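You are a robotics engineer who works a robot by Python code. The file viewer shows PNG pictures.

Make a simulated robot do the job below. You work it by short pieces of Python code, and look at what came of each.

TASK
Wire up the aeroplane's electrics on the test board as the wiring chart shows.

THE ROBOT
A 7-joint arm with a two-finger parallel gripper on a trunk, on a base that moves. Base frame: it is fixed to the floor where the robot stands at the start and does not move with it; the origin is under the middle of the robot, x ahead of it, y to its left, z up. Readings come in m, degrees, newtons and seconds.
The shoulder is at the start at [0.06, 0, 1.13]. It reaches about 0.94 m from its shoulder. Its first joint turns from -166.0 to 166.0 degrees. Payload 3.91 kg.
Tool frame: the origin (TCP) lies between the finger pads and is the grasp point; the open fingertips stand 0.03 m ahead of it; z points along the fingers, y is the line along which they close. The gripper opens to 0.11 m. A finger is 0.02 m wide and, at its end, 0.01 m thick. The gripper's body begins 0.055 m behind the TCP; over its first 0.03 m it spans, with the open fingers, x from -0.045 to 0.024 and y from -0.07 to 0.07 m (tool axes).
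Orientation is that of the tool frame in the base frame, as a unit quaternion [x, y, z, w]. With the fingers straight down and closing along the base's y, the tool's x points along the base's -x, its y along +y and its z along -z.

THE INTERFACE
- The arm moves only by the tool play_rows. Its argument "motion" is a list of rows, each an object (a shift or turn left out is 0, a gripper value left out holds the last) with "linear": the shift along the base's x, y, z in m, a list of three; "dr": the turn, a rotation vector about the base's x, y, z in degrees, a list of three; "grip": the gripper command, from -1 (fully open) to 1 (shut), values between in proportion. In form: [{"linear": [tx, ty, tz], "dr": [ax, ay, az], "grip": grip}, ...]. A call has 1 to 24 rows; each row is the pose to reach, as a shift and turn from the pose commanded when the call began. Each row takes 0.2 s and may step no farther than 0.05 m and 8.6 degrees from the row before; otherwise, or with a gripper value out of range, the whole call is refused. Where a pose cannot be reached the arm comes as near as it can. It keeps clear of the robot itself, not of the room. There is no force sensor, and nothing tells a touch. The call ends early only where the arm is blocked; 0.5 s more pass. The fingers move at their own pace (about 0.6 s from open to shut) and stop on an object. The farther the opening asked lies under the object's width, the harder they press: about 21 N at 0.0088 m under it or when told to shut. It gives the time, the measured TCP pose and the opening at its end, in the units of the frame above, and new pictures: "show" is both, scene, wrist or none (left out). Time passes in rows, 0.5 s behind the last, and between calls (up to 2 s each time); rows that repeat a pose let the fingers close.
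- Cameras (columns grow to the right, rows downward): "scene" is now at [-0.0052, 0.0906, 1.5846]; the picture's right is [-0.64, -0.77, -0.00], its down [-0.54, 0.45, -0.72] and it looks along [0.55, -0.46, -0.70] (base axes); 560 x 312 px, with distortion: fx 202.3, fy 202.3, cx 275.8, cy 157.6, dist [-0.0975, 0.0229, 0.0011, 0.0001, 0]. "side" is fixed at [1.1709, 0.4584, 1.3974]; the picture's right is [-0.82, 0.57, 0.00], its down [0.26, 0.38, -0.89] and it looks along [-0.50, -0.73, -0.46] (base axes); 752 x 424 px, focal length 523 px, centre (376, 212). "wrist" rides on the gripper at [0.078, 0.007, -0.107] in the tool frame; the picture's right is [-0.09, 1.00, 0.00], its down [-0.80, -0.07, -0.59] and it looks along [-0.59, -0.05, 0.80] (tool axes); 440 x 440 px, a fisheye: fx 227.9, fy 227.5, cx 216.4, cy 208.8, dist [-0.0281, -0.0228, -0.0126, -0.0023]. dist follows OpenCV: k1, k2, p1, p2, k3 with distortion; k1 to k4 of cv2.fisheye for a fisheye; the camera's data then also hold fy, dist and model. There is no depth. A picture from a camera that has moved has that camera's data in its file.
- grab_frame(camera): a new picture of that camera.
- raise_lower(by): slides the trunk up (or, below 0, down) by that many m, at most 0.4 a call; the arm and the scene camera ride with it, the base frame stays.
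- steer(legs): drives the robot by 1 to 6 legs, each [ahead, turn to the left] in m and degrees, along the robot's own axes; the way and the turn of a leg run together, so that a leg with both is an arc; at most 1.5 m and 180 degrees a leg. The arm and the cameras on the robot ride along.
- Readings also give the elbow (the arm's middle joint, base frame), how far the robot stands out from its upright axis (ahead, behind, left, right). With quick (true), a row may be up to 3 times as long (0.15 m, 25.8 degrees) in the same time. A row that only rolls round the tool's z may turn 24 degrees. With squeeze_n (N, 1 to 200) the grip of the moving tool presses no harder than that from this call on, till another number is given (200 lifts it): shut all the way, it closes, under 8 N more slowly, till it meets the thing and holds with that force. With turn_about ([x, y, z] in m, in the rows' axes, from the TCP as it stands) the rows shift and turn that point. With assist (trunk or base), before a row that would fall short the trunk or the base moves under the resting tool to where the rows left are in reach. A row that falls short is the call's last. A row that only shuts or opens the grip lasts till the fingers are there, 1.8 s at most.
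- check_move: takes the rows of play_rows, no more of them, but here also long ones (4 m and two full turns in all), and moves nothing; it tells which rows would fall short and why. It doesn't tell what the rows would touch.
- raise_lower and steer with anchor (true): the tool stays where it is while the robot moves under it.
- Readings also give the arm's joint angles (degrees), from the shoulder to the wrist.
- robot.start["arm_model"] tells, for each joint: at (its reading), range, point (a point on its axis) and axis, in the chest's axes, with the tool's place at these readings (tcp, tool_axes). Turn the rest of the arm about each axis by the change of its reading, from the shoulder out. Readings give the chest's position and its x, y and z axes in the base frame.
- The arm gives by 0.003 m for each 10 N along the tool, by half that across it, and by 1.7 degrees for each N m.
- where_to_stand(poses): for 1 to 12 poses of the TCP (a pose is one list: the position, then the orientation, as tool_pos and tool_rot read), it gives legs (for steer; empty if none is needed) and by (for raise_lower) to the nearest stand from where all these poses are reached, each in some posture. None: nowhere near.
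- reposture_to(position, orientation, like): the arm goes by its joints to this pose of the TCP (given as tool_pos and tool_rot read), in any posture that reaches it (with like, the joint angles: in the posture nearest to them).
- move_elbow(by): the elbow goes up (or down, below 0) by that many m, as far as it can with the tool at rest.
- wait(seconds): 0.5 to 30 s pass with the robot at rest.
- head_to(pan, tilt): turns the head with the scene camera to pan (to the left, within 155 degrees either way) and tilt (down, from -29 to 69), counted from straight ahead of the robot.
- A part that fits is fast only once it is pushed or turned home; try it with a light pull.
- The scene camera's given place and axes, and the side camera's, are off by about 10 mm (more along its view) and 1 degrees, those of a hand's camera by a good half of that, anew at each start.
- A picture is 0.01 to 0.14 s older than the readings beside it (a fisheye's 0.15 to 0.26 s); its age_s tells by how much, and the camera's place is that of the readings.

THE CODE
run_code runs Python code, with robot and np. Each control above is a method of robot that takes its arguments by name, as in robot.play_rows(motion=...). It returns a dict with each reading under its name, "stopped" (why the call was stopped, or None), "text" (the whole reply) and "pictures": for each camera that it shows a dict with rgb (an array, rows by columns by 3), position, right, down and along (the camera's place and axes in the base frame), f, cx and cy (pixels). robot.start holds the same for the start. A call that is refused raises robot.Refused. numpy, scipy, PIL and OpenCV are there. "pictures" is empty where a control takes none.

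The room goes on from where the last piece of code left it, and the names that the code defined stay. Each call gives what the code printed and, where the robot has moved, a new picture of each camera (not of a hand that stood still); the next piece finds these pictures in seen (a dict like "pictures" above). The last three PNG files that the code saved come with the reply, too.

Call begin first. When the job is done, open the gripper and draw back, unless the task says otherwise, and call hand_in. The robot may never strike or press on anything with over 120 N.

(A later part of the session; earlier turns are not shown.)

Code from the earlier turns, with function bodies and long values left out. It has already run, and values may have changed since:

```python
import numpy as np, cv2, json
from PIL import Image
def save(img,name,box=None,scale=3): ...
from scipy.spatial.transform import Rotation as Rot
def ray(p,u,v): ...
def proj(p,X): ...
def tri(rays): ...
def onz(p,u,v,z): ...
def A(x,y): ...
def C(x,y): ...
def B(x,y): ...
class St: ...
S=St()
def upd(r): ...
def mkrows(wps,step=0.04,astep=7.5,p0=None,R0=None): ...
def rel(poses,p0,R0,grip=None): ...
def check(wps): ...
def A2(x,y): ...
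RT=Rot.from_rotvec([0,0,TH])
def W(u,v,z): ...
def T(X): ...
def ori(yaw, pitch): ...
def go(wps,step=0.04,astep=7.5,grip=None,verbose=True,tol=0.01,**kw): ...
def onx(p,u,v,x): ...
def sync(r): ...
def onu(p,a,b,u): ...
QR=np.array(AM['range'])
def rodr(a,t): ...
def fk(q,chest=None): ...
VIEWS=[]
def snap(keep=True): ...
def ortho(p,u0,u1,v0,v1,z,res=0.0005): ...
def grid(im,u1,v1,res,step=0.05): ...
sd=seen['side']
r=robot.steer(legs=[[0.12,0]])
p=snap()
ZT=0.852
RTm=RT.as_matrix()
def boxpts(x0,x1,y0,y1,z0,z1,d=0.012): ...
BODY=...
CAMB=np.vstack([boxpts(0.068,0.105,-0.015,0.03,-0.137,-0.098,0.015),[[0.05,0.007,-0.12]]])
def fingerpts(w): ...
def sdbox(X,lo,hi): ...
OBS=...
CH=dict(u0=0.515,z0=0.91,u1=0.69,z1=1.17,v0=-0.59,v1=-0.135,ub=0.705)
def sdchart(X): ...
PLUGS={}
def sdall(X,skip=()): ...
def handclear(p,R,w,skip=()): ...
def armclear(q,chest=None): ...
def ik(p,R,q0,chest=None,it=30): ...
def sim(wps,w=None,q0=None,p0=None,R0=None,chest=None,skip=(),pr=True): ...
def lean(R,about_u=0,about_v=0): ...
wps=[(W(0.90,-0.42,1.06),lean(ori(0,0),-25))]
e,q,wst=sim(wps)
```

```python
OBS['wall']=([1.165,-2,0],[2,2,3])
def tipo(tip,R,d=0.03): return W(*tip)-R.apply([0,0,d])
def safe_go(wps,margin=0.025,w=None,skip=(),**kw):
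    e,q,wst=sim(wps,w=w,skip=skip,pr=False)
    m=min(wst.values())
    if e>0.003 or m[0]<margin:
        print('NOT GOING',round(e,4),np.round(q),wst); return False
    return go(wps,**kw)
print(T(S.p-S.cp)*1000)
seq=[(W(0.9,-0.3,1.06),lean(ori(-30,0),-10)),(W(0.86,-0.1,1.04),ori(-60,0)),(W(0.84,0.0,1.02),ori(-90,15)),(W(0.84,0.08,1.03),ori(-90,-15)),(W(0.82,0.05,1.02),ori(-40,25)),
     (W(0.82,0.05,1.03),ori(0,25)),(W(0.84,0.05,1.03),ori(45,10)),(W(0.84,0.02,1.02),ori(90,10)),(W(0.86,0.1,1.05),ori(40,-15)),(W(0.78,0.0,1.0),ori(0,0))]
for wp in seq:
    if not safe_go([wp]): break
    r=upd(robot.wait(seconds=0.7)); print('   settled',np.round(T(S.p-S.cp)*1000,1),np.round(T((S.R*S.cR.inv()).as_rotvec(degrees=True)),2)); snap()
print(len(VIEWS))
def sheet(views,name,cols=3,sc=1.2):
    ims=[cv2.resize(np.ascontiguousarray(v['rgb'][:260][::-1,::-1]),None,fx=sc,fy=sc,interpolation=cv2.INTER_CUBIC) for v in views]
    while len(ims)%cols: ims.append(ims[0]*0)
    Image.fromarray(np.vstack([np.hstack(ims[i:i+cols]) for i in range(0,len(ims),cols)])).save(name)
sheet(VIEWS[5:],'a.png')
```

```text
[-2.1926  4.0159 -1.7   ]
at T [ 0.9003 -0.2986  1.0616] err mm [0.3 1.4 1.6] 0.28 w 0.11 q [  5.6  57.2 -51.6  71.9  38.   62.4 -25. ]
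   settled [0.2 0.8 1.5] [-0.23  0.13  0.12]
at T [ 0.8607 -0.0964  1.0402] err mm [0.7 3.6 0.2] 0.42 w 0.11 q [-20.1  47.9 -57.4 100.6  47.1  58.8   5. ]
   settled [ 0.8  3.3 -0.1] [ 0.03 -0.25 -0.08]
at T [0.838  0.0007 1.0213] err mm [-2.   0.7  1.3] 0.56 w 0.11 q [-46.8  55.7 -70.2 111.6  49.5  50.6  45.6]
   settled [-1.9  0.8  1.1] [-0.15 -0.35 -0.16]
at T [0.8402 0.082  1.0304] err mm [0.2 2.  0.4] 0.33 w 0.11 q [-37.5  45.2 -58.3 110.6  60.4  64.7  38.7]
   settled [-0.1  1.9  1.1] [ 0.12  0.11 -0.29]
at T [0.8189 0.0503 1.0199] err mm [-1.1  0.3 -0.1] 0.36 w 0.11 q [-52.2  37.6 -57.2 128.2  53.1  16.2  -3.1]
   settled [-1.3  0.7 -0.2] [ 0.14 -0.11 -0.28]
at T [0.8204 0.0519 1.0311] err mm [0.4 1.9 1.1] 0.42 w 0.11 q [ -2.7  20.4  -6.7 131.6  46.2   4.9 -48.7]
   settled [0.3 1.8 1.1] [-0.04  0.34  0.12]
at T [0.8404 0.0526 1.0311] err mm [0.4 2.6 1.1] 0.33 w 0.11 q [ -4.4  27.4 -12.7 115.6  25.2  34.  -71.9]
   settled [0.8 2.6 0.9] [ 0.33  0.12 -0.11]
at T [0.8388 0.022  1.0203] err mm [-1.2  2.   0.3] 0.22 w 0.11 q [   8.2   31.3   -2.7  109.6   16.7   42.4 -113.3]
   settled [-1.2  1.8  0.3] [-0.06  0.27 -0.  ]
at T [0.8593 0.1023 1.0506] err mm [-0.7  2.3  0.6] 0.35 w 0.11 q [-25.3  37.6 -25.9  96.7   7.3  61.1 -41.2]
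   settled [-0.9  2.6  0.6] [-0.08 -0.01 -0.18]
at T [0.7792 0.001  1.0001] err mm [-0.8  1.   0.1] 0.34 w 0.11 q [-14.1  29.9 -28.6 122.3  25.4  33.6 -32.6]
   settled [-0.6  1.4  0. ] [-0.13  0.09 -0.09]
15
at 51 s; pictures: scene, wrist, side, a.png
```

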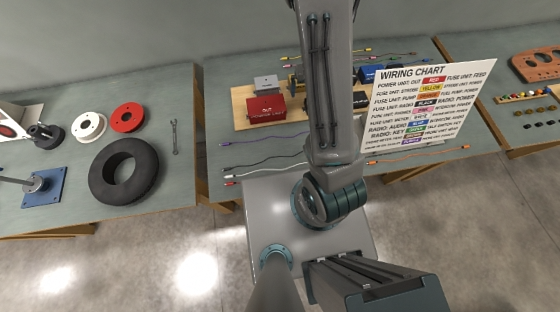

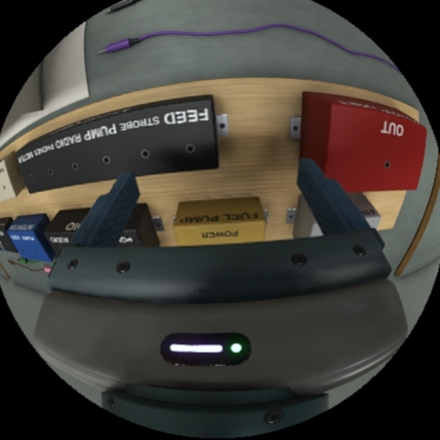

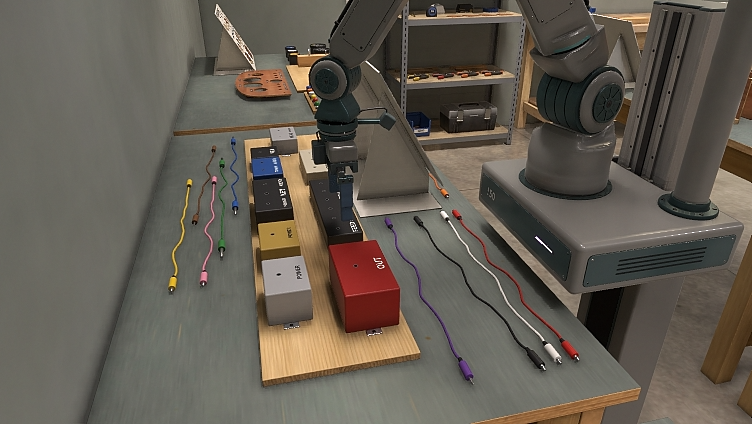

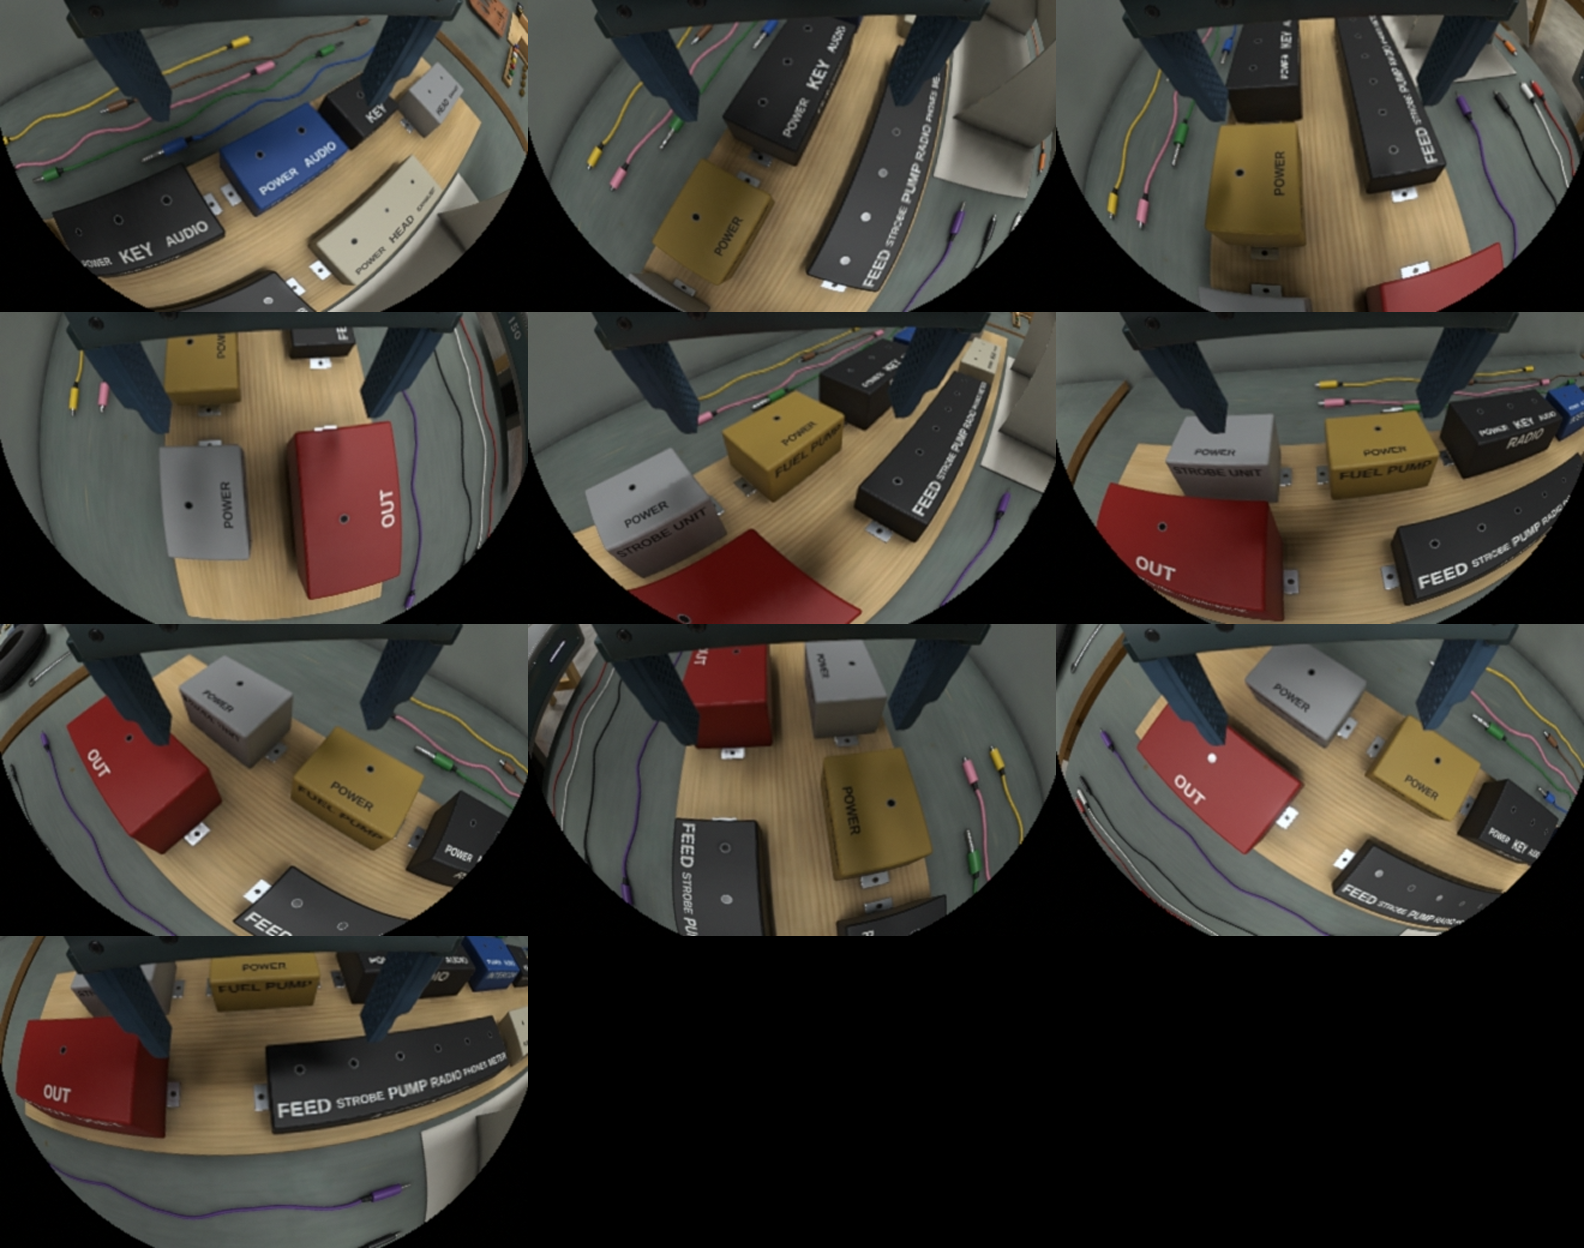

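```python
from scipy.optimize import least_squares
def f3(X,Y): return (439-(X/3-1/3),439-(150+Y/3-1/3))
def fs(i,X,Y):
    k=i-5;X-=528*(k%3);Y-=312*(k//3);return (439-((X+.5)/1.2-.5),259-((Y+.5)/1.2-.5))
obs0={0:dict(P_OUT=(544,446),S_POW=(595,226),U_POW=(885,221),F_FEED=(983,442),F_STROBE=(1058,426),F_PUMP=(1121,409),F_RADIO=(1173,394),R_KEY=(1124,204)),
1:dict(P_OUT=(552,757),S_POW=(599,453),U_POW=(954,424),F_FEED=(1039,679),F_STROBE=(1115,644),F_PUMP=(1175,609),F_RADIO=(1223,577),R_POW=(1150,376),R_KEY=(1205,359),R_AUD=(1249,346)),
2:dict(P_OUT=(205,709),S_POW=(257,455),U_POW=(627,465),F_FEED=(710,778),F_STROBE=(832,760),F_PUMP=(943,732),F_RADIO=(1038,697),F_PHONES=(1118,660),F_METER=(1180,622),R_POW=(940,424),R_KEY=(1042,405),R_AUD=(1126,385),I_POW=(1231,357),I_AUD=(1271,342)),
3:dict(U_POW=(215,458),F_FEED=(265,733),F_STROBE=(352,758),F_PUMP=(456,776),F_RADIO=(573,785),F_PHONES=(697,781),F_METER=(819,764),R_POW=(463,467),R_KEY=(597,463),R_AUD=(736,454),I_POW=(966,426),I_AUD=(1062,406),T_KEY=(1190,377),M_POW=(1051,691),M_HEAD=(1136,650),M_EXH=(1201,608),B_HEAD=(1300,426)),
4:dict(R_AUD=(35,341),I_POW=(235,411),I_AUD=(370,439),T_KEY=(629,478),M_POW=(301,763),M_HEAD=(443,785),M_EXH=(585,787),B_HEAD=(860,605),B_EXH=(937,591))}
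obs1={5:dict(R_POW=(79,231),R_KEY=(118,219),R_AUD=(166,200),I_POW=(260,154),I_AUD=(301,130),M_POW=(354,241),M_HEAD=(387,210),M_EXH=(412,181),F_METER=(268,300),B_HEAD=(430,91),B_EXH=(443,80)),
6:dict(U_POW=(696,216),R_POW=(762,101),R_KEY=(787,61),F_FEED=(845,260),F_STROBE=(865,216),F_PUMP=(883,172),F_RADIO=(896,132)),
7:dict(U_POW=(1239,172),F_FEED=(1394,149),F_STROBE=(1382,112),F_PUMP=(1371,81),R_POW=(1256,55)),
8:dict(S_POW=(188,505),P_OUT=(344,519)),9:dict(S_POW=(632,487),U_POW=(776,419),F_FEED=(898,481),F_STROBE=(921,455),P_OUT=(683,619)),
10:dict(P_OUT=(1162,526),U_POW=(1377,428),F_FEED=(1435,543),F_STROBE=(1481,527),F_PUMP=(1518,511)),
11:dict(S_POW=(239,684),U_POW=(370,769),P_OUT=(128,738),F_FEED=(297,903),F_STROBE=(342,925)),
12:dict(S_POW=(851,663),U_POW=(891,803),P_OUT=(736,651),F_FEED=(725,847),F_STROBE=(726,899)),
13:dict(P_OUT=(1212,758),U_POW=(1437,760),F_FEED=(1379,873),F_STROBE=(1411,887),F_PUMP=(1439,898)),
14:dict(P_OUT=(63,1050),F_FEED=(300,1069),F_STROBE=(353,1063),F_PUMP=(400,1056),F_RADIO=(438,1048))}
OB=[]
for i,d in obs0.items():
    for k,v in d.items(): OB.append([i,k,np.array(f3(*v))])
for i,d in obs1.items():
    for k,v in d.items(): OB.append([i,k,np.array(fs(i,*v))])
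# nominal camera in tool frame
L=[]
for v in VIEWS:
    Rc=np.stack([v['right'],v['down'],v['along']],1); L.append(np.r_[v['tR'].inv().apply(v['position']-v['tp']),(v['tR'].inv()*Rot.from_matrix(Rc)).as_rotvec()])
L=np.array(L);print(L.mean(0),L.std(0))
HE0=L.mean(0)
names=sorted({o[1] for o in OB})
def cam(v,he,dp=None,src='t'):
    tp,tR=v[src+'p'],v[src+'R']
    if dp is not None: tp=tp+dp[:3]; tR=Rot.from_rotvec(dp[3:])*tR
    Rc=(tR*Rot.from_rotvec(he[3:])).as_matrix();c=dict(v);c['position']=tp+tR.apply(he[:3]);c['right'],c['down'],c['along']=Rc.T;return c
X0=np.array([tri([ray(VIEWS[i],*px) for i,k,px in OB if k==n])[0] for n in names])
def BA(OB,src='t',sp=0.0008,sa=0.003,spx=0.3,X0=X0):
    nv=len(VIEWS);byv={i:[(names.index(k),px) for j,k,px in OB if j==i] for i in range(nv)}
    def res(x):
        he=x[:6];D=x[6:6+6*nv].reshape(nv,6);X=x[6+6*nv:].reshape(-1,3);r=[]
        for i,l in byv.items():
            if l: r.append(((proj(cam(VIEWS[i],he,D[i],src),X[[a for a,b in l]])-np.array([b for a,b in l]))/spx).ravel())
        return np.r_[np.concatenate(r),(D/np.r_[[sp]*3,[sa]*3]).ravel(),(he-HE0)/np.r_[[0.006]*3,[0.015]*3]]
    x0=np.r_[HE0,np.zeros(6*nv),X0.ravel()];sol=least_squares(res,x0,loss='soft_l1',f_scale=2,x_scale=0.001)
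    x=sol.x;r=res(x)[:2*len(OB)]*spx;D=x[6:6+6*nv].reshape(nv,6)
    print(src,'cost',round(sol.cost,1),'rms px',r.std().round(3),'max',np.abs(r).max().round(2),'he',x[:6],'D std mm/deg',D[:,:3].std(0)*1000,np.degrees(D[:,3:].std(0)))
    return x[:6],D,x[6+6*nv:].reshape(-1,3),r
he,D,X,r=BA(OB,'t'); _=BA(OB,'c')
for n,x in zip(names,X): print(n,T(x))
```

```text
[ 0.0776  0.0073 -0.1066 -0.4813 -0.5267  1.5971] [0.0009 0.0009 0.0009 0.0017 0.002  0.0016]
t cost 156.9 rms px 0.675 max 9.04 he [ 0.072   0.0072 -0.1033 -0.4833 -0.529   1.5892] D std mm/deg [0.5871 0.6712 0.4527] [0.1109 0.0755 0.1277]
c cost 159.6 rms px 0.648 max 8.55 he [ 0.0716  0.007  -0.1028 -0.4842 -0.5267  1.59  ] D std mm/deg [0.4974 0.5834 0.8757] [0.0825 0.0916 0.1225]
B_EXH [ 0.8423 -0.613   0.9201]
B_HEAD [ 0.8442 -0.563   0.9214]
F_FEED [ 0.7812 -0.0225  0.9076]
F_METER [ 0.7807 -0.2424  0.9073]
F_PHONES [ 0.7807 -0.1981  0.9081]
F_PUMP [ 0.7809 -0.1106  0.9067]
F_RADIO [ 0.7808 -0.1541  0.9072]
F_STROBE [ 0.7812 -0.0663  0.9065]
I_AUD [ 0.9051 -0.3675  0.922 ]
I_POW [ 0.9052 -0.3176  0.9221]
M_EXH [ 0.7806 -0.4418  0.9081]
M_HEAD [ 0.7805 -0.3917  0.9083]
M_POW [ 0.7808 -0.3419  0.9082]
P_OUT [0.786  0.1671 0.9427]
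R_AUD [ 0.905  -0.2224  0.9279]
R_KEY [ 0.9057 -0.1725  0.9271]
R_POW [ 0.9055 -0.1229  0.9278]
S_POW [0.9054 0.1469 0.9328]
T_KEY [ 0.9044 -0.4664  0.9139]
U_POW [ 0.9062 -0.0027  0.9217]
at 51 s; pictures: none, as the robot has not moved
```

```python
SOCK={n:T(x) for n,x in zip(names,X)}
for v in VIEWS:
    Rc=Rot.from_matrix(np.stack([v['right'],v['down'],v['along']],1)); v['kR']=Rc*Rot.from_rotvec(HE0[3:]).inv(); v['kp']=v['position']-v['kR'].apply(HE0[:3])
def patch(c,ctr,half=0.01,res=0.00025):
    n=int(round(half/res));g=np.arange(-n,n+1)*res;U,V=np.meshgrid(-g,-g,indexing='ij')
    px=proj(c,(np.stack([U.ravel()+ctr[0],V.ravel()+ctr[1],np.full(U.size,ctr[2])],1))@RTm.T).astype(np.float32).reshape(U.shape+(2,))
    return cv2.remap(c['rgb'].astype(np.float32),px[...,0],px[...,1],cv2.INTER_CUBIC),n
_r=24;_yy,_xx=np.mgrid[-_r:_r+1,-_r:_r+1];_rr=np.hypot(_xx,_yy);_m=_rr<=_r
_Bm=np.stack([np.maximum(0,1-np.abs(_rr[_m]-k)/2) for k in range(0,_r+2,2)],1);_Q=np.linalg.qr(np.c_[np.ones(_m.sum()),_xx[_m],_yy[_m],_Bm[:,:-1]])[0]
_K=np.zeros((_Q.shape[1],2*_r+1,2*_r+1),np.float32)
for j in range(_Q.shape[1]): _K[j][_m]=_Q[:,j]
def findhole(c,ctr,search=0.003,res=0.00025):
    im,n=patch(c,ctr,search+_r*res,res);ex=0;tot=0
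    for ch in range(3):
        g=np.ascontiguousarray(im[...,ch]-im[...,ch].mean());co=[cv2.matchTemplate(g,k,cv2.TM_CCORR) for k in _K]
        ex=ex+sum(x*x for x in co[3:]);tot=tot+cv2.matchTemplate(g*g,_m.astype(np.float32),cv2.TM_CCORR)-sum(x*x for x in co[:3])
    sc=ex/(tot+_m.sum()*3*2.0);i,j=np.unravel_index(sc.argmax(),sc.shape);k=sc.shape[0]//2
    if min(i,j)==0 or max(i,j)==2*k: return None,0
    di=(sc[i-1,j]-sc[i+1,j])/(2*(sc[i-1,j]-2*sc[i,j]+sc[i+1,j]));dj=(sc[i,j-1]-sc[i,j+1])/(2*(sc[i,j-1]-2*sc[i,j]+sc[i,j+1]))
    return np.array([ctr[0]-(i+di-k)*res,ctr[1]-(j+dj-k)*res,ctr[2]]),float(sc[i,j])
OB2=[]
for i,k,px in OB:
    c=cam(VIEWS[i],he,D[i]);x,sc=findhole(c,SOCK[k])
    if sc>0.6: OB2.append([i,k,proj(c,W(*x))[0]])
print(len(OB),len(OB2))
for src in 'tck':
    he_,D_,X_,r=BA(OB2,src,spx=0.15,X0=X)
    if src=='k': print(np.c_[D_[:,:3]@RTm*1000,np.degrees(D_[:,3:])])
for n,x in zip(names,X_): print(n,T(x))
```

```text
113 109
t cost 36.4 rms px 0.067 max 0.23 he [ 0.072   0.0067 -0.1033 -0.4847 -0.5283  1.5909] D std mm/deg [0.4799 0.6784 0.5757] [0.0901 0.0663 0.0457]
c cost 44.5 rms px 0.068 max 0.23 he [ 0.0717  0.0064 -0.103  -0.4857 -0.5261  1.5925] D std mm/deg [0.4723 0.4744 0.873 ] [0.1122 0.1008 0.1191]
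k cost 34.1 rms px 0.067 max 0.2 he [ 0.0714  0.0073 -0.1035 -0.4842 -0.5276  1.5908] D std mm/deg [0.4883 0.527  0.5809] [0.0668 0.0642 0.0623]
[[-0.0676 -0.6771  0.1206 -0.0005  0.0085  0.032 ]
 [-0.1427  1.0554 -0.0435  0.1009  0.0271  0.1136]
 [-0.5373 -0.1715  0.011   0.0055  0.0674 -0.0381]
 [ 0.0515  0.3268  0.5471 -0.0542  0.0499  0.0767]
 [-0.6169 -0.8466 -0.2748 -0.0309  0.1347 -0.0958]
 [ 0.3593  0.7966 -0.2645 -0.0118 -0.0923 -0.0151]
 [-0.2218  0.0613 -0.0947 -0.0052 -0.0492  0.0029]
 [-0.0809 -0.1131 -1.3515  0.0538 -0.0672 -0.1034]
 [-0.226  -0.4138 -0.4023 -0.0417  0.049  -0.0314]
 [-0.1354  0.0503  0.5441 -0.1368 -0.0662 -0.0182]
 [ 0.4175  1.0611  0.6563  0.0123 -0.0476 -0.0076]
 [-0.4608 -0.4291 -0.0982  0.0042  0.0995  0.091 ]
 [ 0.0127  0.1509 -0.5145  0.1314  0.0092 -0.02  ]
 [ 0.7715 -0.0727  1.263  -0.0937  0.      0.0816]
 [ 0.8631 -0.6911 -0.0824 -0.0647 -0.0417 -0.0159]]
B_EXH [ 0.8387 -0.519   1.0078]
B_HEAD [ 0.8459 -0.5682  0.9159]
F_FEED [ 0.782  -0.0218  0.9071]
F_METER [ 0.7816 -0.2418  0.9061]
F_PHONES [ 0.7817 -0.1976  0.9065]
F_PUMP [ 0.7818 -0.1097  0.9069]
F_RADIO [ 0.7817 -0.1536  0.9069]
F_STROBE [ 0.7819 -0.0658  0.907 ]
I_AUD [ 0.9063 -0.3673  0.9213]
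I_POW [ 0.9062 -0.3171  0.9216]
M_EXH [ 0.7809 -0.4427  0.9054]
M_HEAD [ 0.7815 -0.3916  0.9067]
M_POW [ 0.7812 -0.3419  0.906 ]
P_OUT [0.7871 0.1681 0.9424]
R_AUD [ 0.9061 -0.2218  0.9275]
R_KEY [ 0.9064 -0.172   0.927 ]
R_POW [ 0.9064 -0.122   0.9272]
S_POW [0.9072 0.1479 0.9322]
T_KEY [ 0.9059 -0.4678  0.9112]
U_POW [ 0.9067 -0.0022  0.9224]
at 51 s; pictures: none, as the robot has not moved
```

```python
HE=np.array([0.0717,0.0068,-0.1033,-0.4847,-0.5277,1.5912])
SOCK={}
for i,n in enumerate(['FEED','STROBE','PUMP','RADIO','PHONES','METER']): SOCK['F_'+n]=np.array([0.7818,-0.0218-0.044*i,0.9070])
for i,n in enumerate(['POW','HEAD','EXH']): SOCK['M_'+n]=np.array([0.7814,-0.3418-0.05*i,0.9070])
for i,n in enumerate(['POW','KEY','AUD']): SOCK['R_'+n]=np.array([0.9063,-0.1220-0.05*i,0.9272])
SOCK.update(I_POW=np.array([0.9061,-0.3170,0.9220]),I_AUD=np.array([0.9060,-0.3670,0.9220]),T_KEY=np.array([0.9058,-0.4670,0.9120]),B_HEAD=np.array([0.8445,-0.5620,0.922]),B_EXH=np.array([0.8445,-0.6120,0.922]),
  P_OUT=np.array([0.7871,0.1681,0.9422]),S_POW=np.array([0.9070,0.1479,0.9322]),U_POW=np.array([0.9067,-0.0022,0.9222]))
def mean_pose(v):
    return (v['tp']+v['kp'])/2, Rot.from_rotvec((v['kR']*v['tR'].inv()).as_rotvec()/2)*v['tR']
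def finish(v):
    Rc=Rot.from_matrix(np.stack([v['right'],v['down'],v['along']],1)); v['kR']=Rc*Rot.from_rotvec(HE0[3:]).inv(); v['kp']=v['position']-v['kR'].apply(HE0[:3])
    v['mp'],v['mR']=mean_pose(v); return cam(v,HE,None,'m')
def snap(keep=False,wait=0.5):
    if wait: upd(robot.wait(seconds=wait))
    r=robot.grab_frame(camera='wrist'); p=dict(r['pictures']['wrist'])
    p['tp']=S.p.copy(); p['tR']=S.R; p['cp']=S.cp.copy(); p['cR']=S.cR; p['q']=S.q.copy(); p['w']=S.w
    c=finish(p); S.last=c
    return c
CV=[cam(v,he_,D_[i],'k') for i,v in enumerate(VIEWS)]
a=grid(ortho(CV[3],0.93,1.2,-0.75,0.15,0.859,0.0006),1.2,0.15,0.0006);b=grid(ortho(CV[2],0.93,1.2,-0.75,0.15,0.859,0.0006),1.2,0.15,0.0006);c=grid(ortho(CV[5],0.93,1.2,-0.75,0.15,0.859,0.0006),1.2,0.15,0.0006)
Image.fromarray(np.vstack([b,a,c])).save('a.png')
go([(W(0.78,0.05,1.06),ori(0,0))])
r=robot.steer(legs=[[-0.14,0]]); sync(r); print(T(np.array(r['chest position'])),r['robot x, y, heading'])
safe_go([(W(0.66,0.0,0.98),ori(30,0)),(W(0.66,-0.03,0.93),ori(90,0))],margin=0.01)
v1=snap(); save(v1['rgb'],'b.png',(0,0,440,260),3)
```

```text
at T [0.7786 0.0523 1.0613] err mm [-1.4  2.3  1.3] 0.33 w 0.11 q [-25.6  22.1 -33.4 121.6  17.9  41.3 -19.4]
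[0.1735 0.0731 1.1649] [0.1897, 0.0085, -21.3]
NOT GOING 0.0002 [  11.   38.   -3.  118.    4.   24. -107.] {'finger': (-0.0007, 'front'), 'body': (0.0609, 'chart'), 'cam': (0.0, 'chart'), 'wrist': (0.037, 'chart'), 'arm': (0.045, 'chart')}
at 54 s; pictures: scene, wrist, side, a.png, b.png
```

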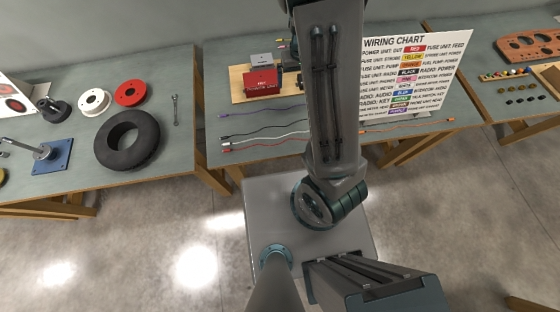

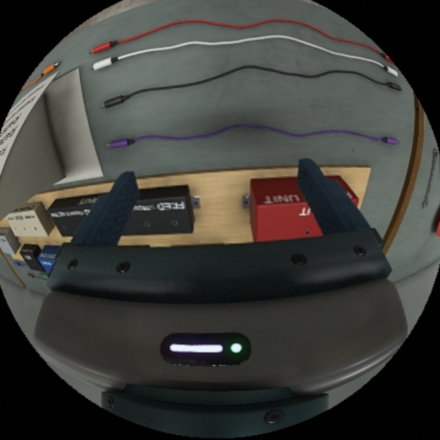

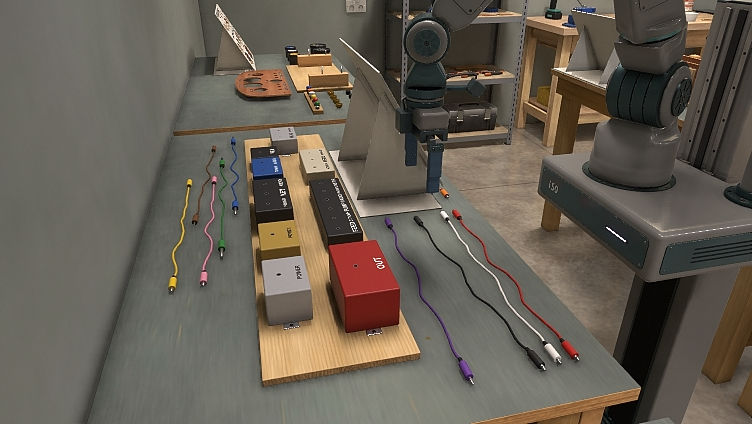

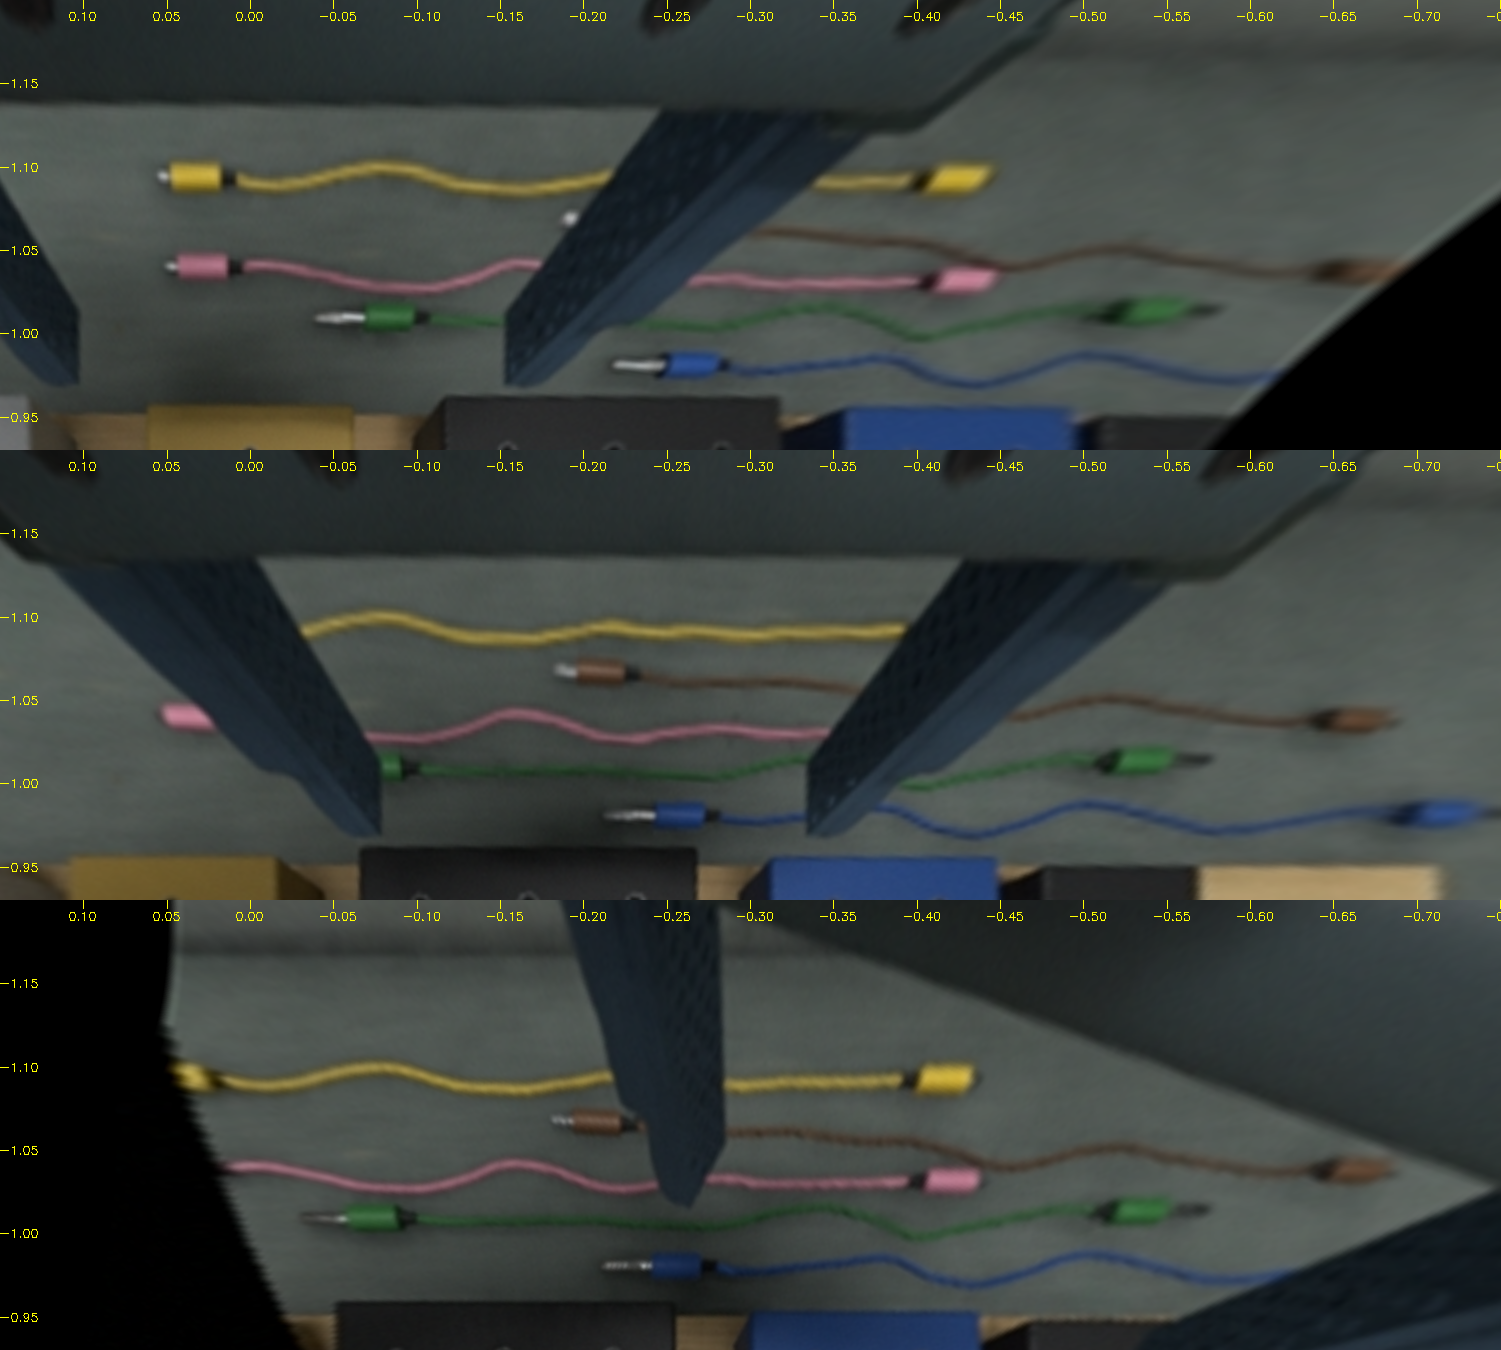

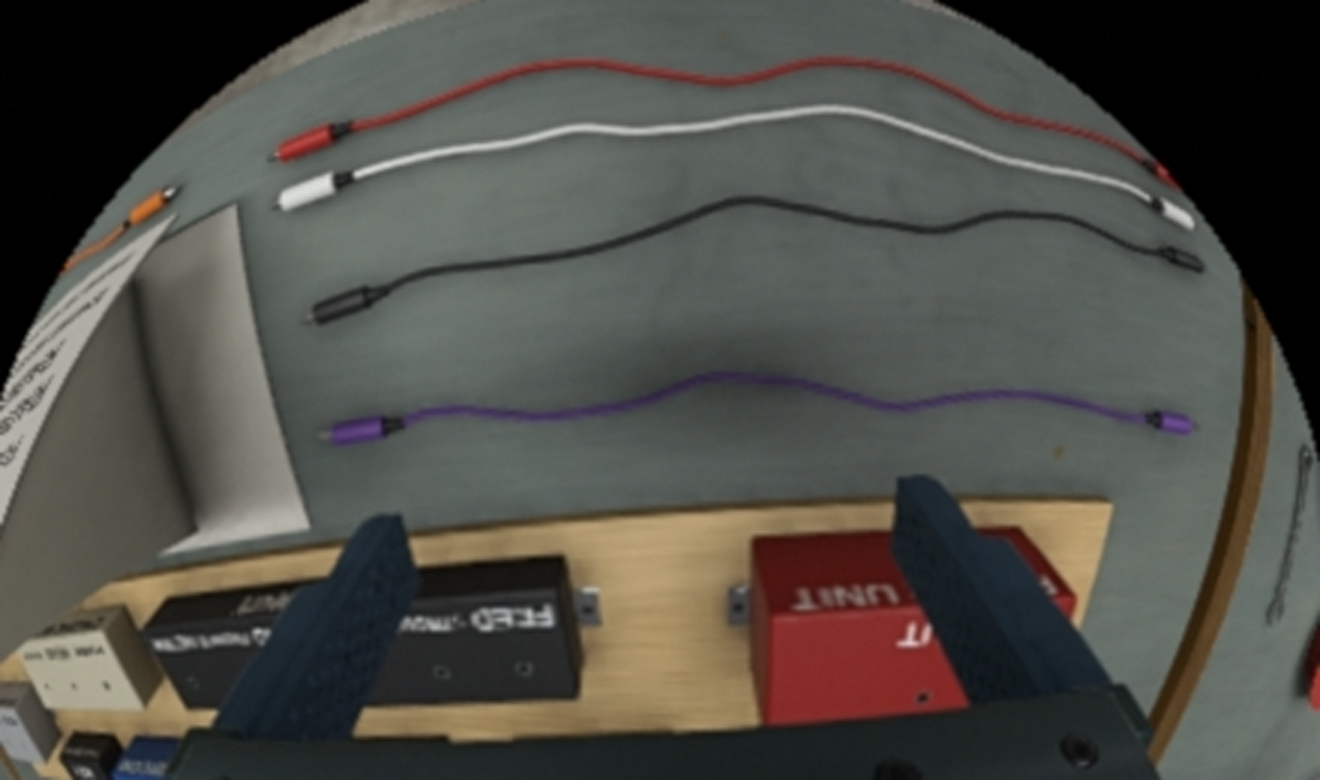

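```python
safe_go([(W(0.63,-0.02,0.98),ori(0,0)),(W(0.63,-0.04,0.925),ori(0,0))],margin=0.015)
v2=snap()
safe_go([(W(0.63,0.2,0.98),ori(0,0)),(W(0.63,0.33,0.925),ori(0,0))],margin=0.015)
v3=snap()
a=grid(ortho(v2,0.46,0.70,-0.2,0.0,0.859,0.0003),0.70,0.0,0.0003,0.02);b=grid(ortho(v3,0.46,0.70,0.22,0.42,0.859,0.0003),0.70,0.42,0.0003,0.02)
Image.fromarray(np.hstack([b,a])).save('a.png')
ims=[grid(ortho(CV[2],0.70,0.97,-0.3,0.3,z,0.0005),0.97,0.3,0.0005,0.02) for z in (0.867,)]+[grid(ortho(CV[4],0.70,0.97,-0.8,-0.2,0.867,0.0005),0.97,-0.2,0.0005,0.02)]
Image.fromarray(np.vstack([i[:540,:1200] for i in ims])).save('b.png')
save(v2['rgb'],'c.png',(0,0,440,260),3)
```

```text
at T [ 0.6303 -0.0404  0.9253] err mm [ 0.3 -0.4  0.3] 0.09 w 0.11 q [ -0.4  38.6 -19.1 123.1  31.4  23.  -43.9]
at T [0.6285 0.3299 0.9241] err mm [-1.5 -0.1 -0.9] 0.19 w 0.11 q [-52.3  44.5 -24.4 111.4  33.5  31.4   5. ]
at 59 s; pictures: scene, wrist, side, a.png, b.png, c.png
```

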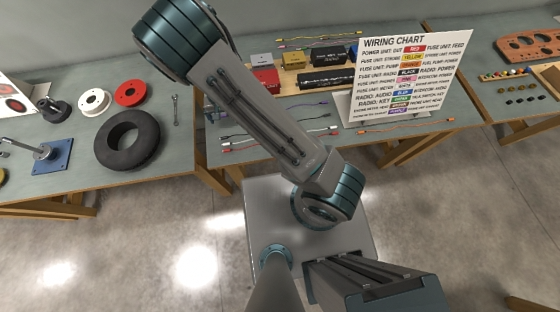

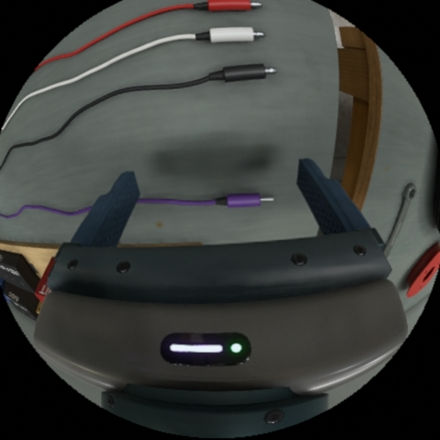

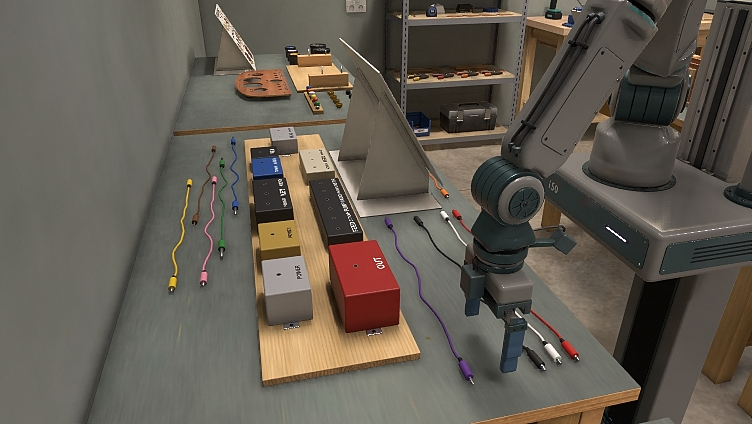

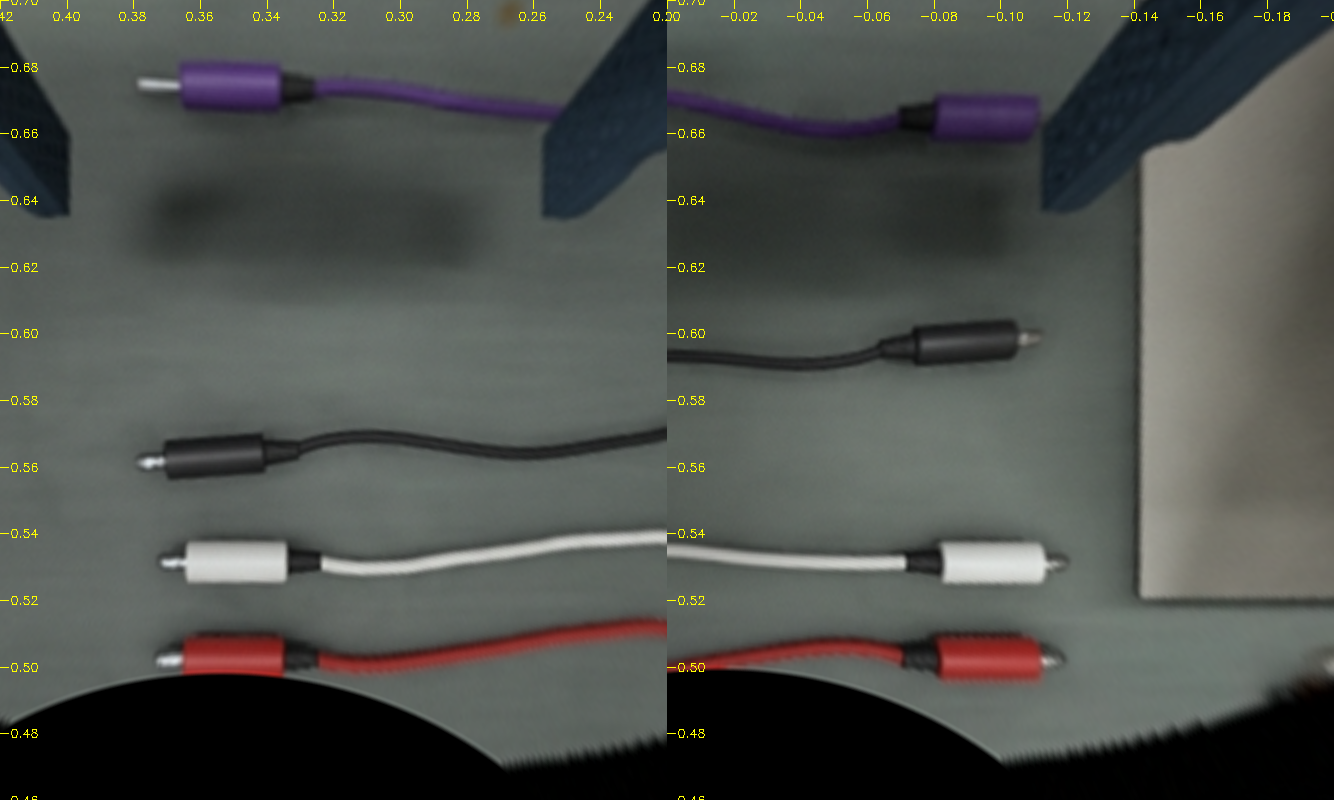

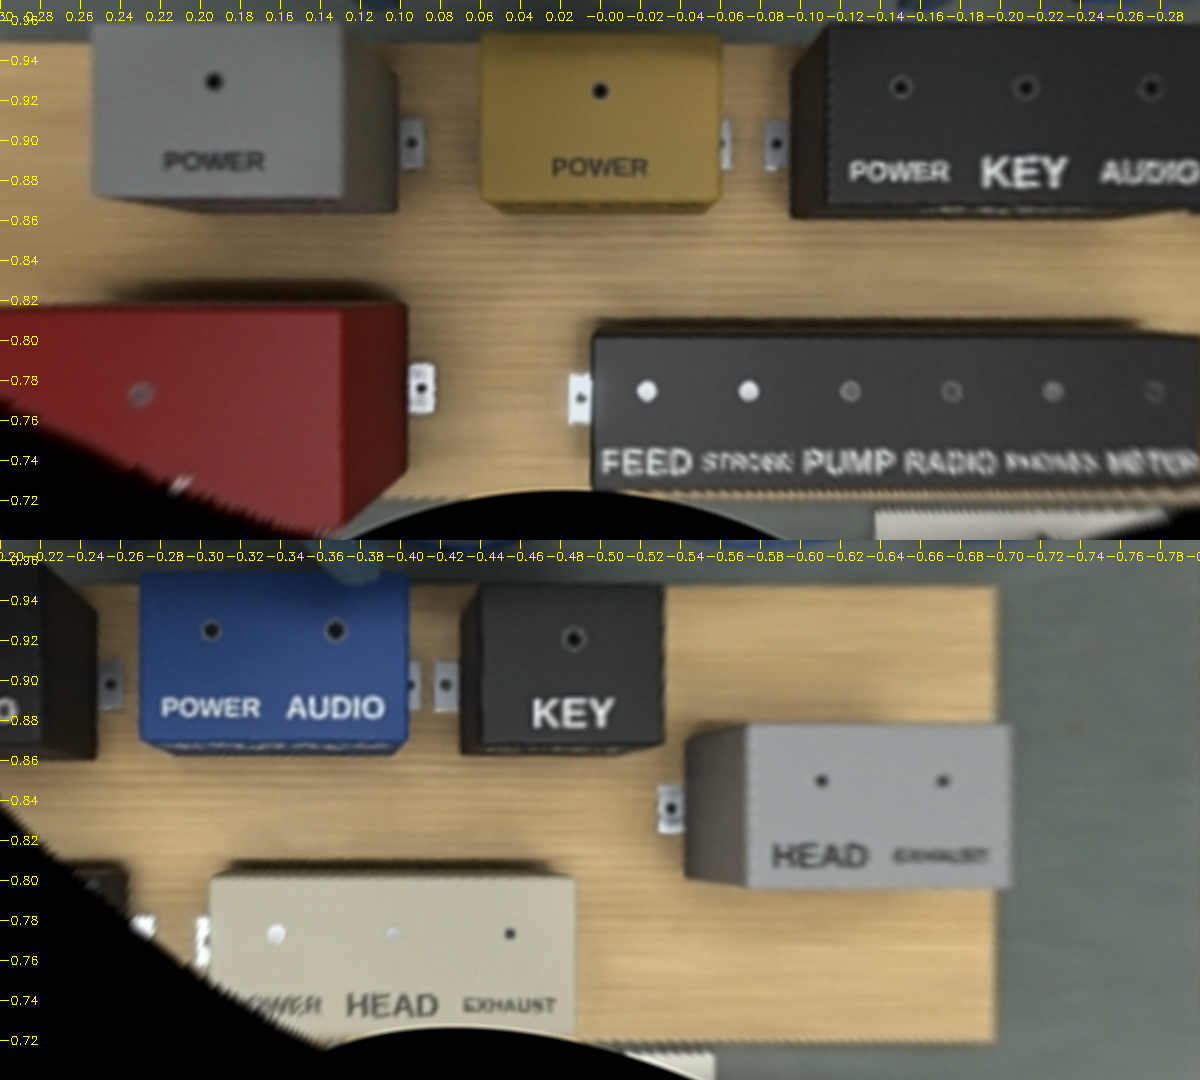

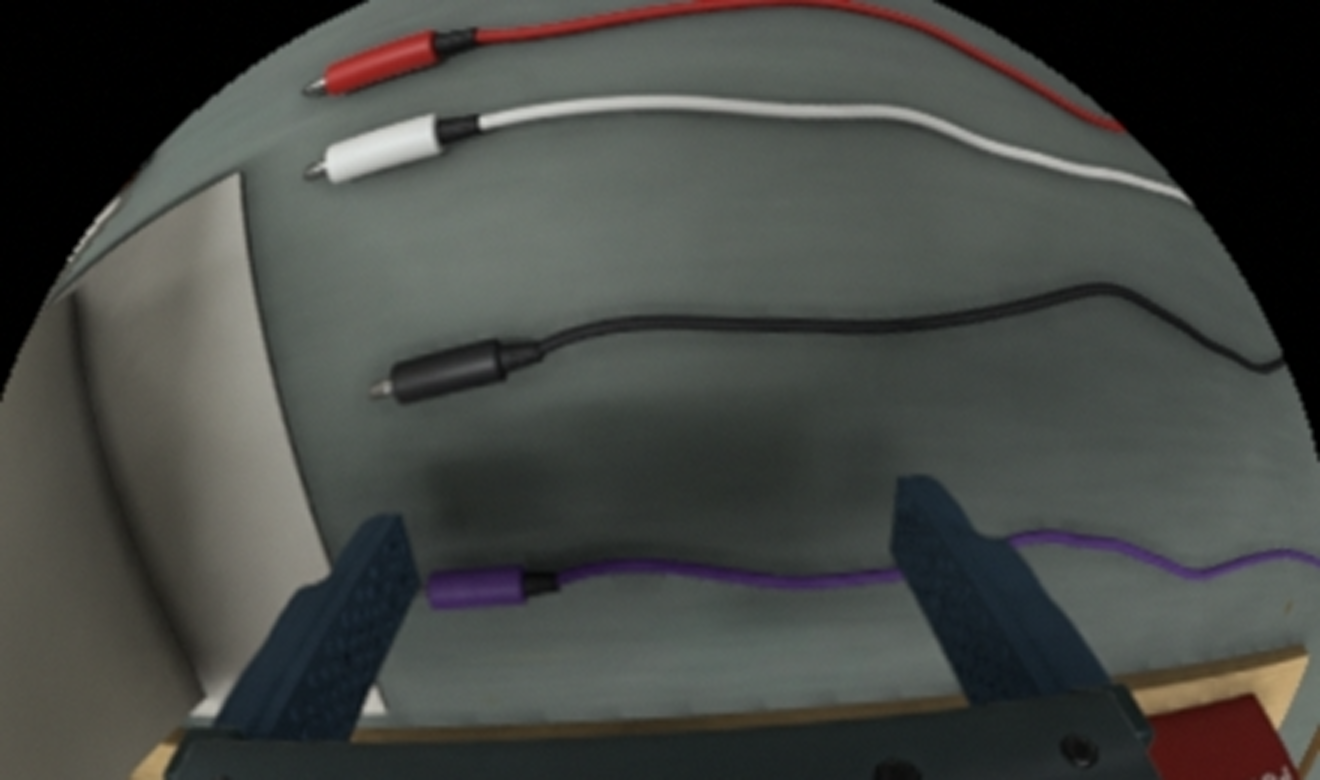

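```python
from scipy.ndimage import map_coordinates, gaussian_filter1d
def unit(x): x=np.array(x,float); return x/np.linalg.norm(x)
def contour(c,ctr,a,r=0.006,L=0.03,ts=None,ends=(1,-1)):
    d=unit(ctr-c['position']);n=unit(np.cross(a,d));m=np.cross(n,a)   # m: away from the camera
    Pn=[];Nn=[]
    for t in (np.linspace(-0.4,0.4,7)*L if ts is None else ts):
        for sg in(1,-1): Pn.append(ctr+t*a+sg*r*n);Nn.append(sg*n)
    for e in ends:
        far=np.sign(-e*(a@d)) if abs(a@d)>1e-6 else 1
        for ph in (-1.0,-0.8,0.8,1.0) if (far>0 or abs(a@d)<0.5) else (-0.9,-0.6,0.6,0.9):
            Pn.append(ctr+e*L/2*a+r*(np.sin(ph)*n+far*np.cos(ph)*m)); tg=np.cos(ph)*n-far*np.sin(ph)*m; nn=unit(np.cross(tg,d)); Nn.append(nn*np.sign(nn@(e*a-(e*a@d)*d)))
    Pn=np.array(Pn);px=proj(c,Pn);nx=proj(c,Pn+0.0005*np.array(Nn))-px
    return px,nx/np.linalg.norm(nx,axis=1)[:,None]
def edges(c,px,nx,rng=3.0):
    ts=np.arange(-rng-1,rng+1.01,0.25);Q=px[:,None,:]+nx[:,None,:]*ts[None,:,None]
    im=c['rgb'].astype(np.float32)
    pr=cv2.remap(im,Q[...,0].astype(np.float32),Q[...,1].astype(np.float32),cv2.INTER_CUBIC)
    g=np.linalg.norm(gaussian_filter1d(pr,2,axis=1,order=1),axis=2);gw=g*np.exp(-0.5*(ts/(rng*0.8))**2)
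    out=[];wt=[]
    for i in range(len(px)):
        j=int(np.clip(gw[i].argmax(),1,len(ts)-2))
        while 1<j<len(ts)-2 and max(g[i,j-1],g[i,j+1])>g[i,j]: j+=1 if g[i,j+1]>g[i,j-1] else -1
        den=g[i,j-1]-2*g[i,j]+g[i,j+1];o=np.clip((g[i,j-1]-g[i,j+1])/(2*den),-1,1) if den<0 else 0
        out.append(px[i]+nx[i]*(ts[j]+0.25*o));wt.append(min(1,g[i,j]/3))
    return np.array(out),np.array(wt)
def axisT(h,e=0): return np.array([np.cos(np.radians(h))*np.cos(np.radians(e)),np.sin(np.radians(h))*np.cos(np.radians(e)),np.sin(np.radians(e))])
def fitplug(cs,u,v,h,z=0.858,free=(0,1,3),r=0.006,L=0.03,e=0,rngs=(5,3,2,1.5),show=None,**kw):
    x=np.array([u,v,z,h,e,r,L],float);sc=np.array([1e-3,1e-3,1e-3,2,2,1e-3,1e-3]);free=list(free)
    def con(c,x): return contour(c,W(*x[:3]),RTm@axisT(x[3],x[4]),x[5],x[6],**kw)
    for rng in rngs:
        E=[edges(c,*con(c,x),rng) for c in cs];x1=x.copy()
        def res(d):
            y=x1.copy();y[free]+=d*sc[free];out=[]
            for c,(ed,wt) in zip(cs,E):
                px,nx=con(c,y)
                if len(px)!=len(ed): return np.full(sum(len(q[0]) for q in E)+len(d),5.)
                out.append(((px-ed)*nx).sum(1)*wt)
            return np.r_[np.concatenate(out),d*0.02]
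        so=least_squares(res,np.zeros(len(free)),loss='soft_l1',f_scale=0.4);x[free]+=so.x*sc[free]
    if show is not None:
        for c,(ed,wt) in zip(cs,E): show.append(crop(c,con(c,x)[0].mean(0),[con(c,x)[0],ed]))
    return x,float(np.sqrt(np.mean(so.fun**2)))
def crop(c,ctr,marks=(),half=32,sc=6):
    M=np.array([[1/sc,0,ctr[0]-half],[0,1/sc,ctr[1]-half]]);im=cv2.warpAffine(c['rgb'],M,(2*half*sc,2*half*sc),flags=cv2.INTER_CUBIC|cv2.WARP_INVERSE_MAP)
    for pts,col in zip(marks,[(0,255,0),(255,0,255),(0,255,255),(255,255,0)]):
        for q in np.atleast_2d(pts): cv2.circle(im,tuple(int(round(k)) for k in (q-ctr+half)*sc),1,col,-1)
    return im
def tile(ims,name,cols=4):
    ims=list(ims);cols=min(cols,len(ims))
    while len(ims)%cols: ims.append(ims[0]*0)
    Image.fromarray(np.vstack([np.hstack(ims[i:i+cols]) for i in range(0,len(ims),cols)])).save(name)
sh=[]
print(fitplug([v2,v1,CV[14]],0.664,-0.096,-90,free=(0,1,2,3,5,6),show=sh))
print(fitplug([v2,v1],0.531,-0.097,-90,free=(0,1,2,3,5,6),show=sh))
print(fitplug([v3,v1,CV[0]],0.674,0.351,90,free=(0,1,2,3,5,6),show=sh))
print(fitplug([CV[2],CV[1],CV[7],CV[12],CV[6]],1.04,0.028,90,free=(0,1,2,3,5,6)))
print(fitplug([CV[2],CV[1],CV[7],CV[12],CV[6]],1.094,0.032,90,free=(0,1,2,3,5,6)))
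tile(sh,'a.png')
# finger tips in the picture
for v in (v2,):
    pts=[v['mp']+v['mR'].apply([x,y,z]) for x in(-0.01,0.01) for y in(-0.065,-0.055,0.055,0.065) for z in (0.03,)]
    px=proj(v,pts);tile([crop(v,px[[0,1,4,5]].mean(0),[px]),crop(v,px[[2,3,6,7]].mean(0),[px])],'b.png')
```

```text
(array([  0.6634,  -0.0936,   0.8629, -91.7997,   0.    ,   0.0048,   0.026 ]), 0.5495032766513478)
(array([  0.5339,  -0.0912,   0.8748, -90.3209,   0.    ,   0.0053,   0.0245]), 0.22753555210863813)
(array([ 0.6708,  0.3503,  0.8607, 88.1002,  0.    ,  0.0045,  0.028 ]), 0.705378245985681)
(array([ 1.033 ,  0.0276,  0.8698, 89.4241,  0.    ,  0.0047,  0.0261]), 0.3239497437242039)
(array([ 1.0855,  0.0317,  0.8692, 89.1103,  0.    ,  0.0048,  0.0268]), 0.32627756965372784)
at 59 s; pictures: a.png, b.png
```

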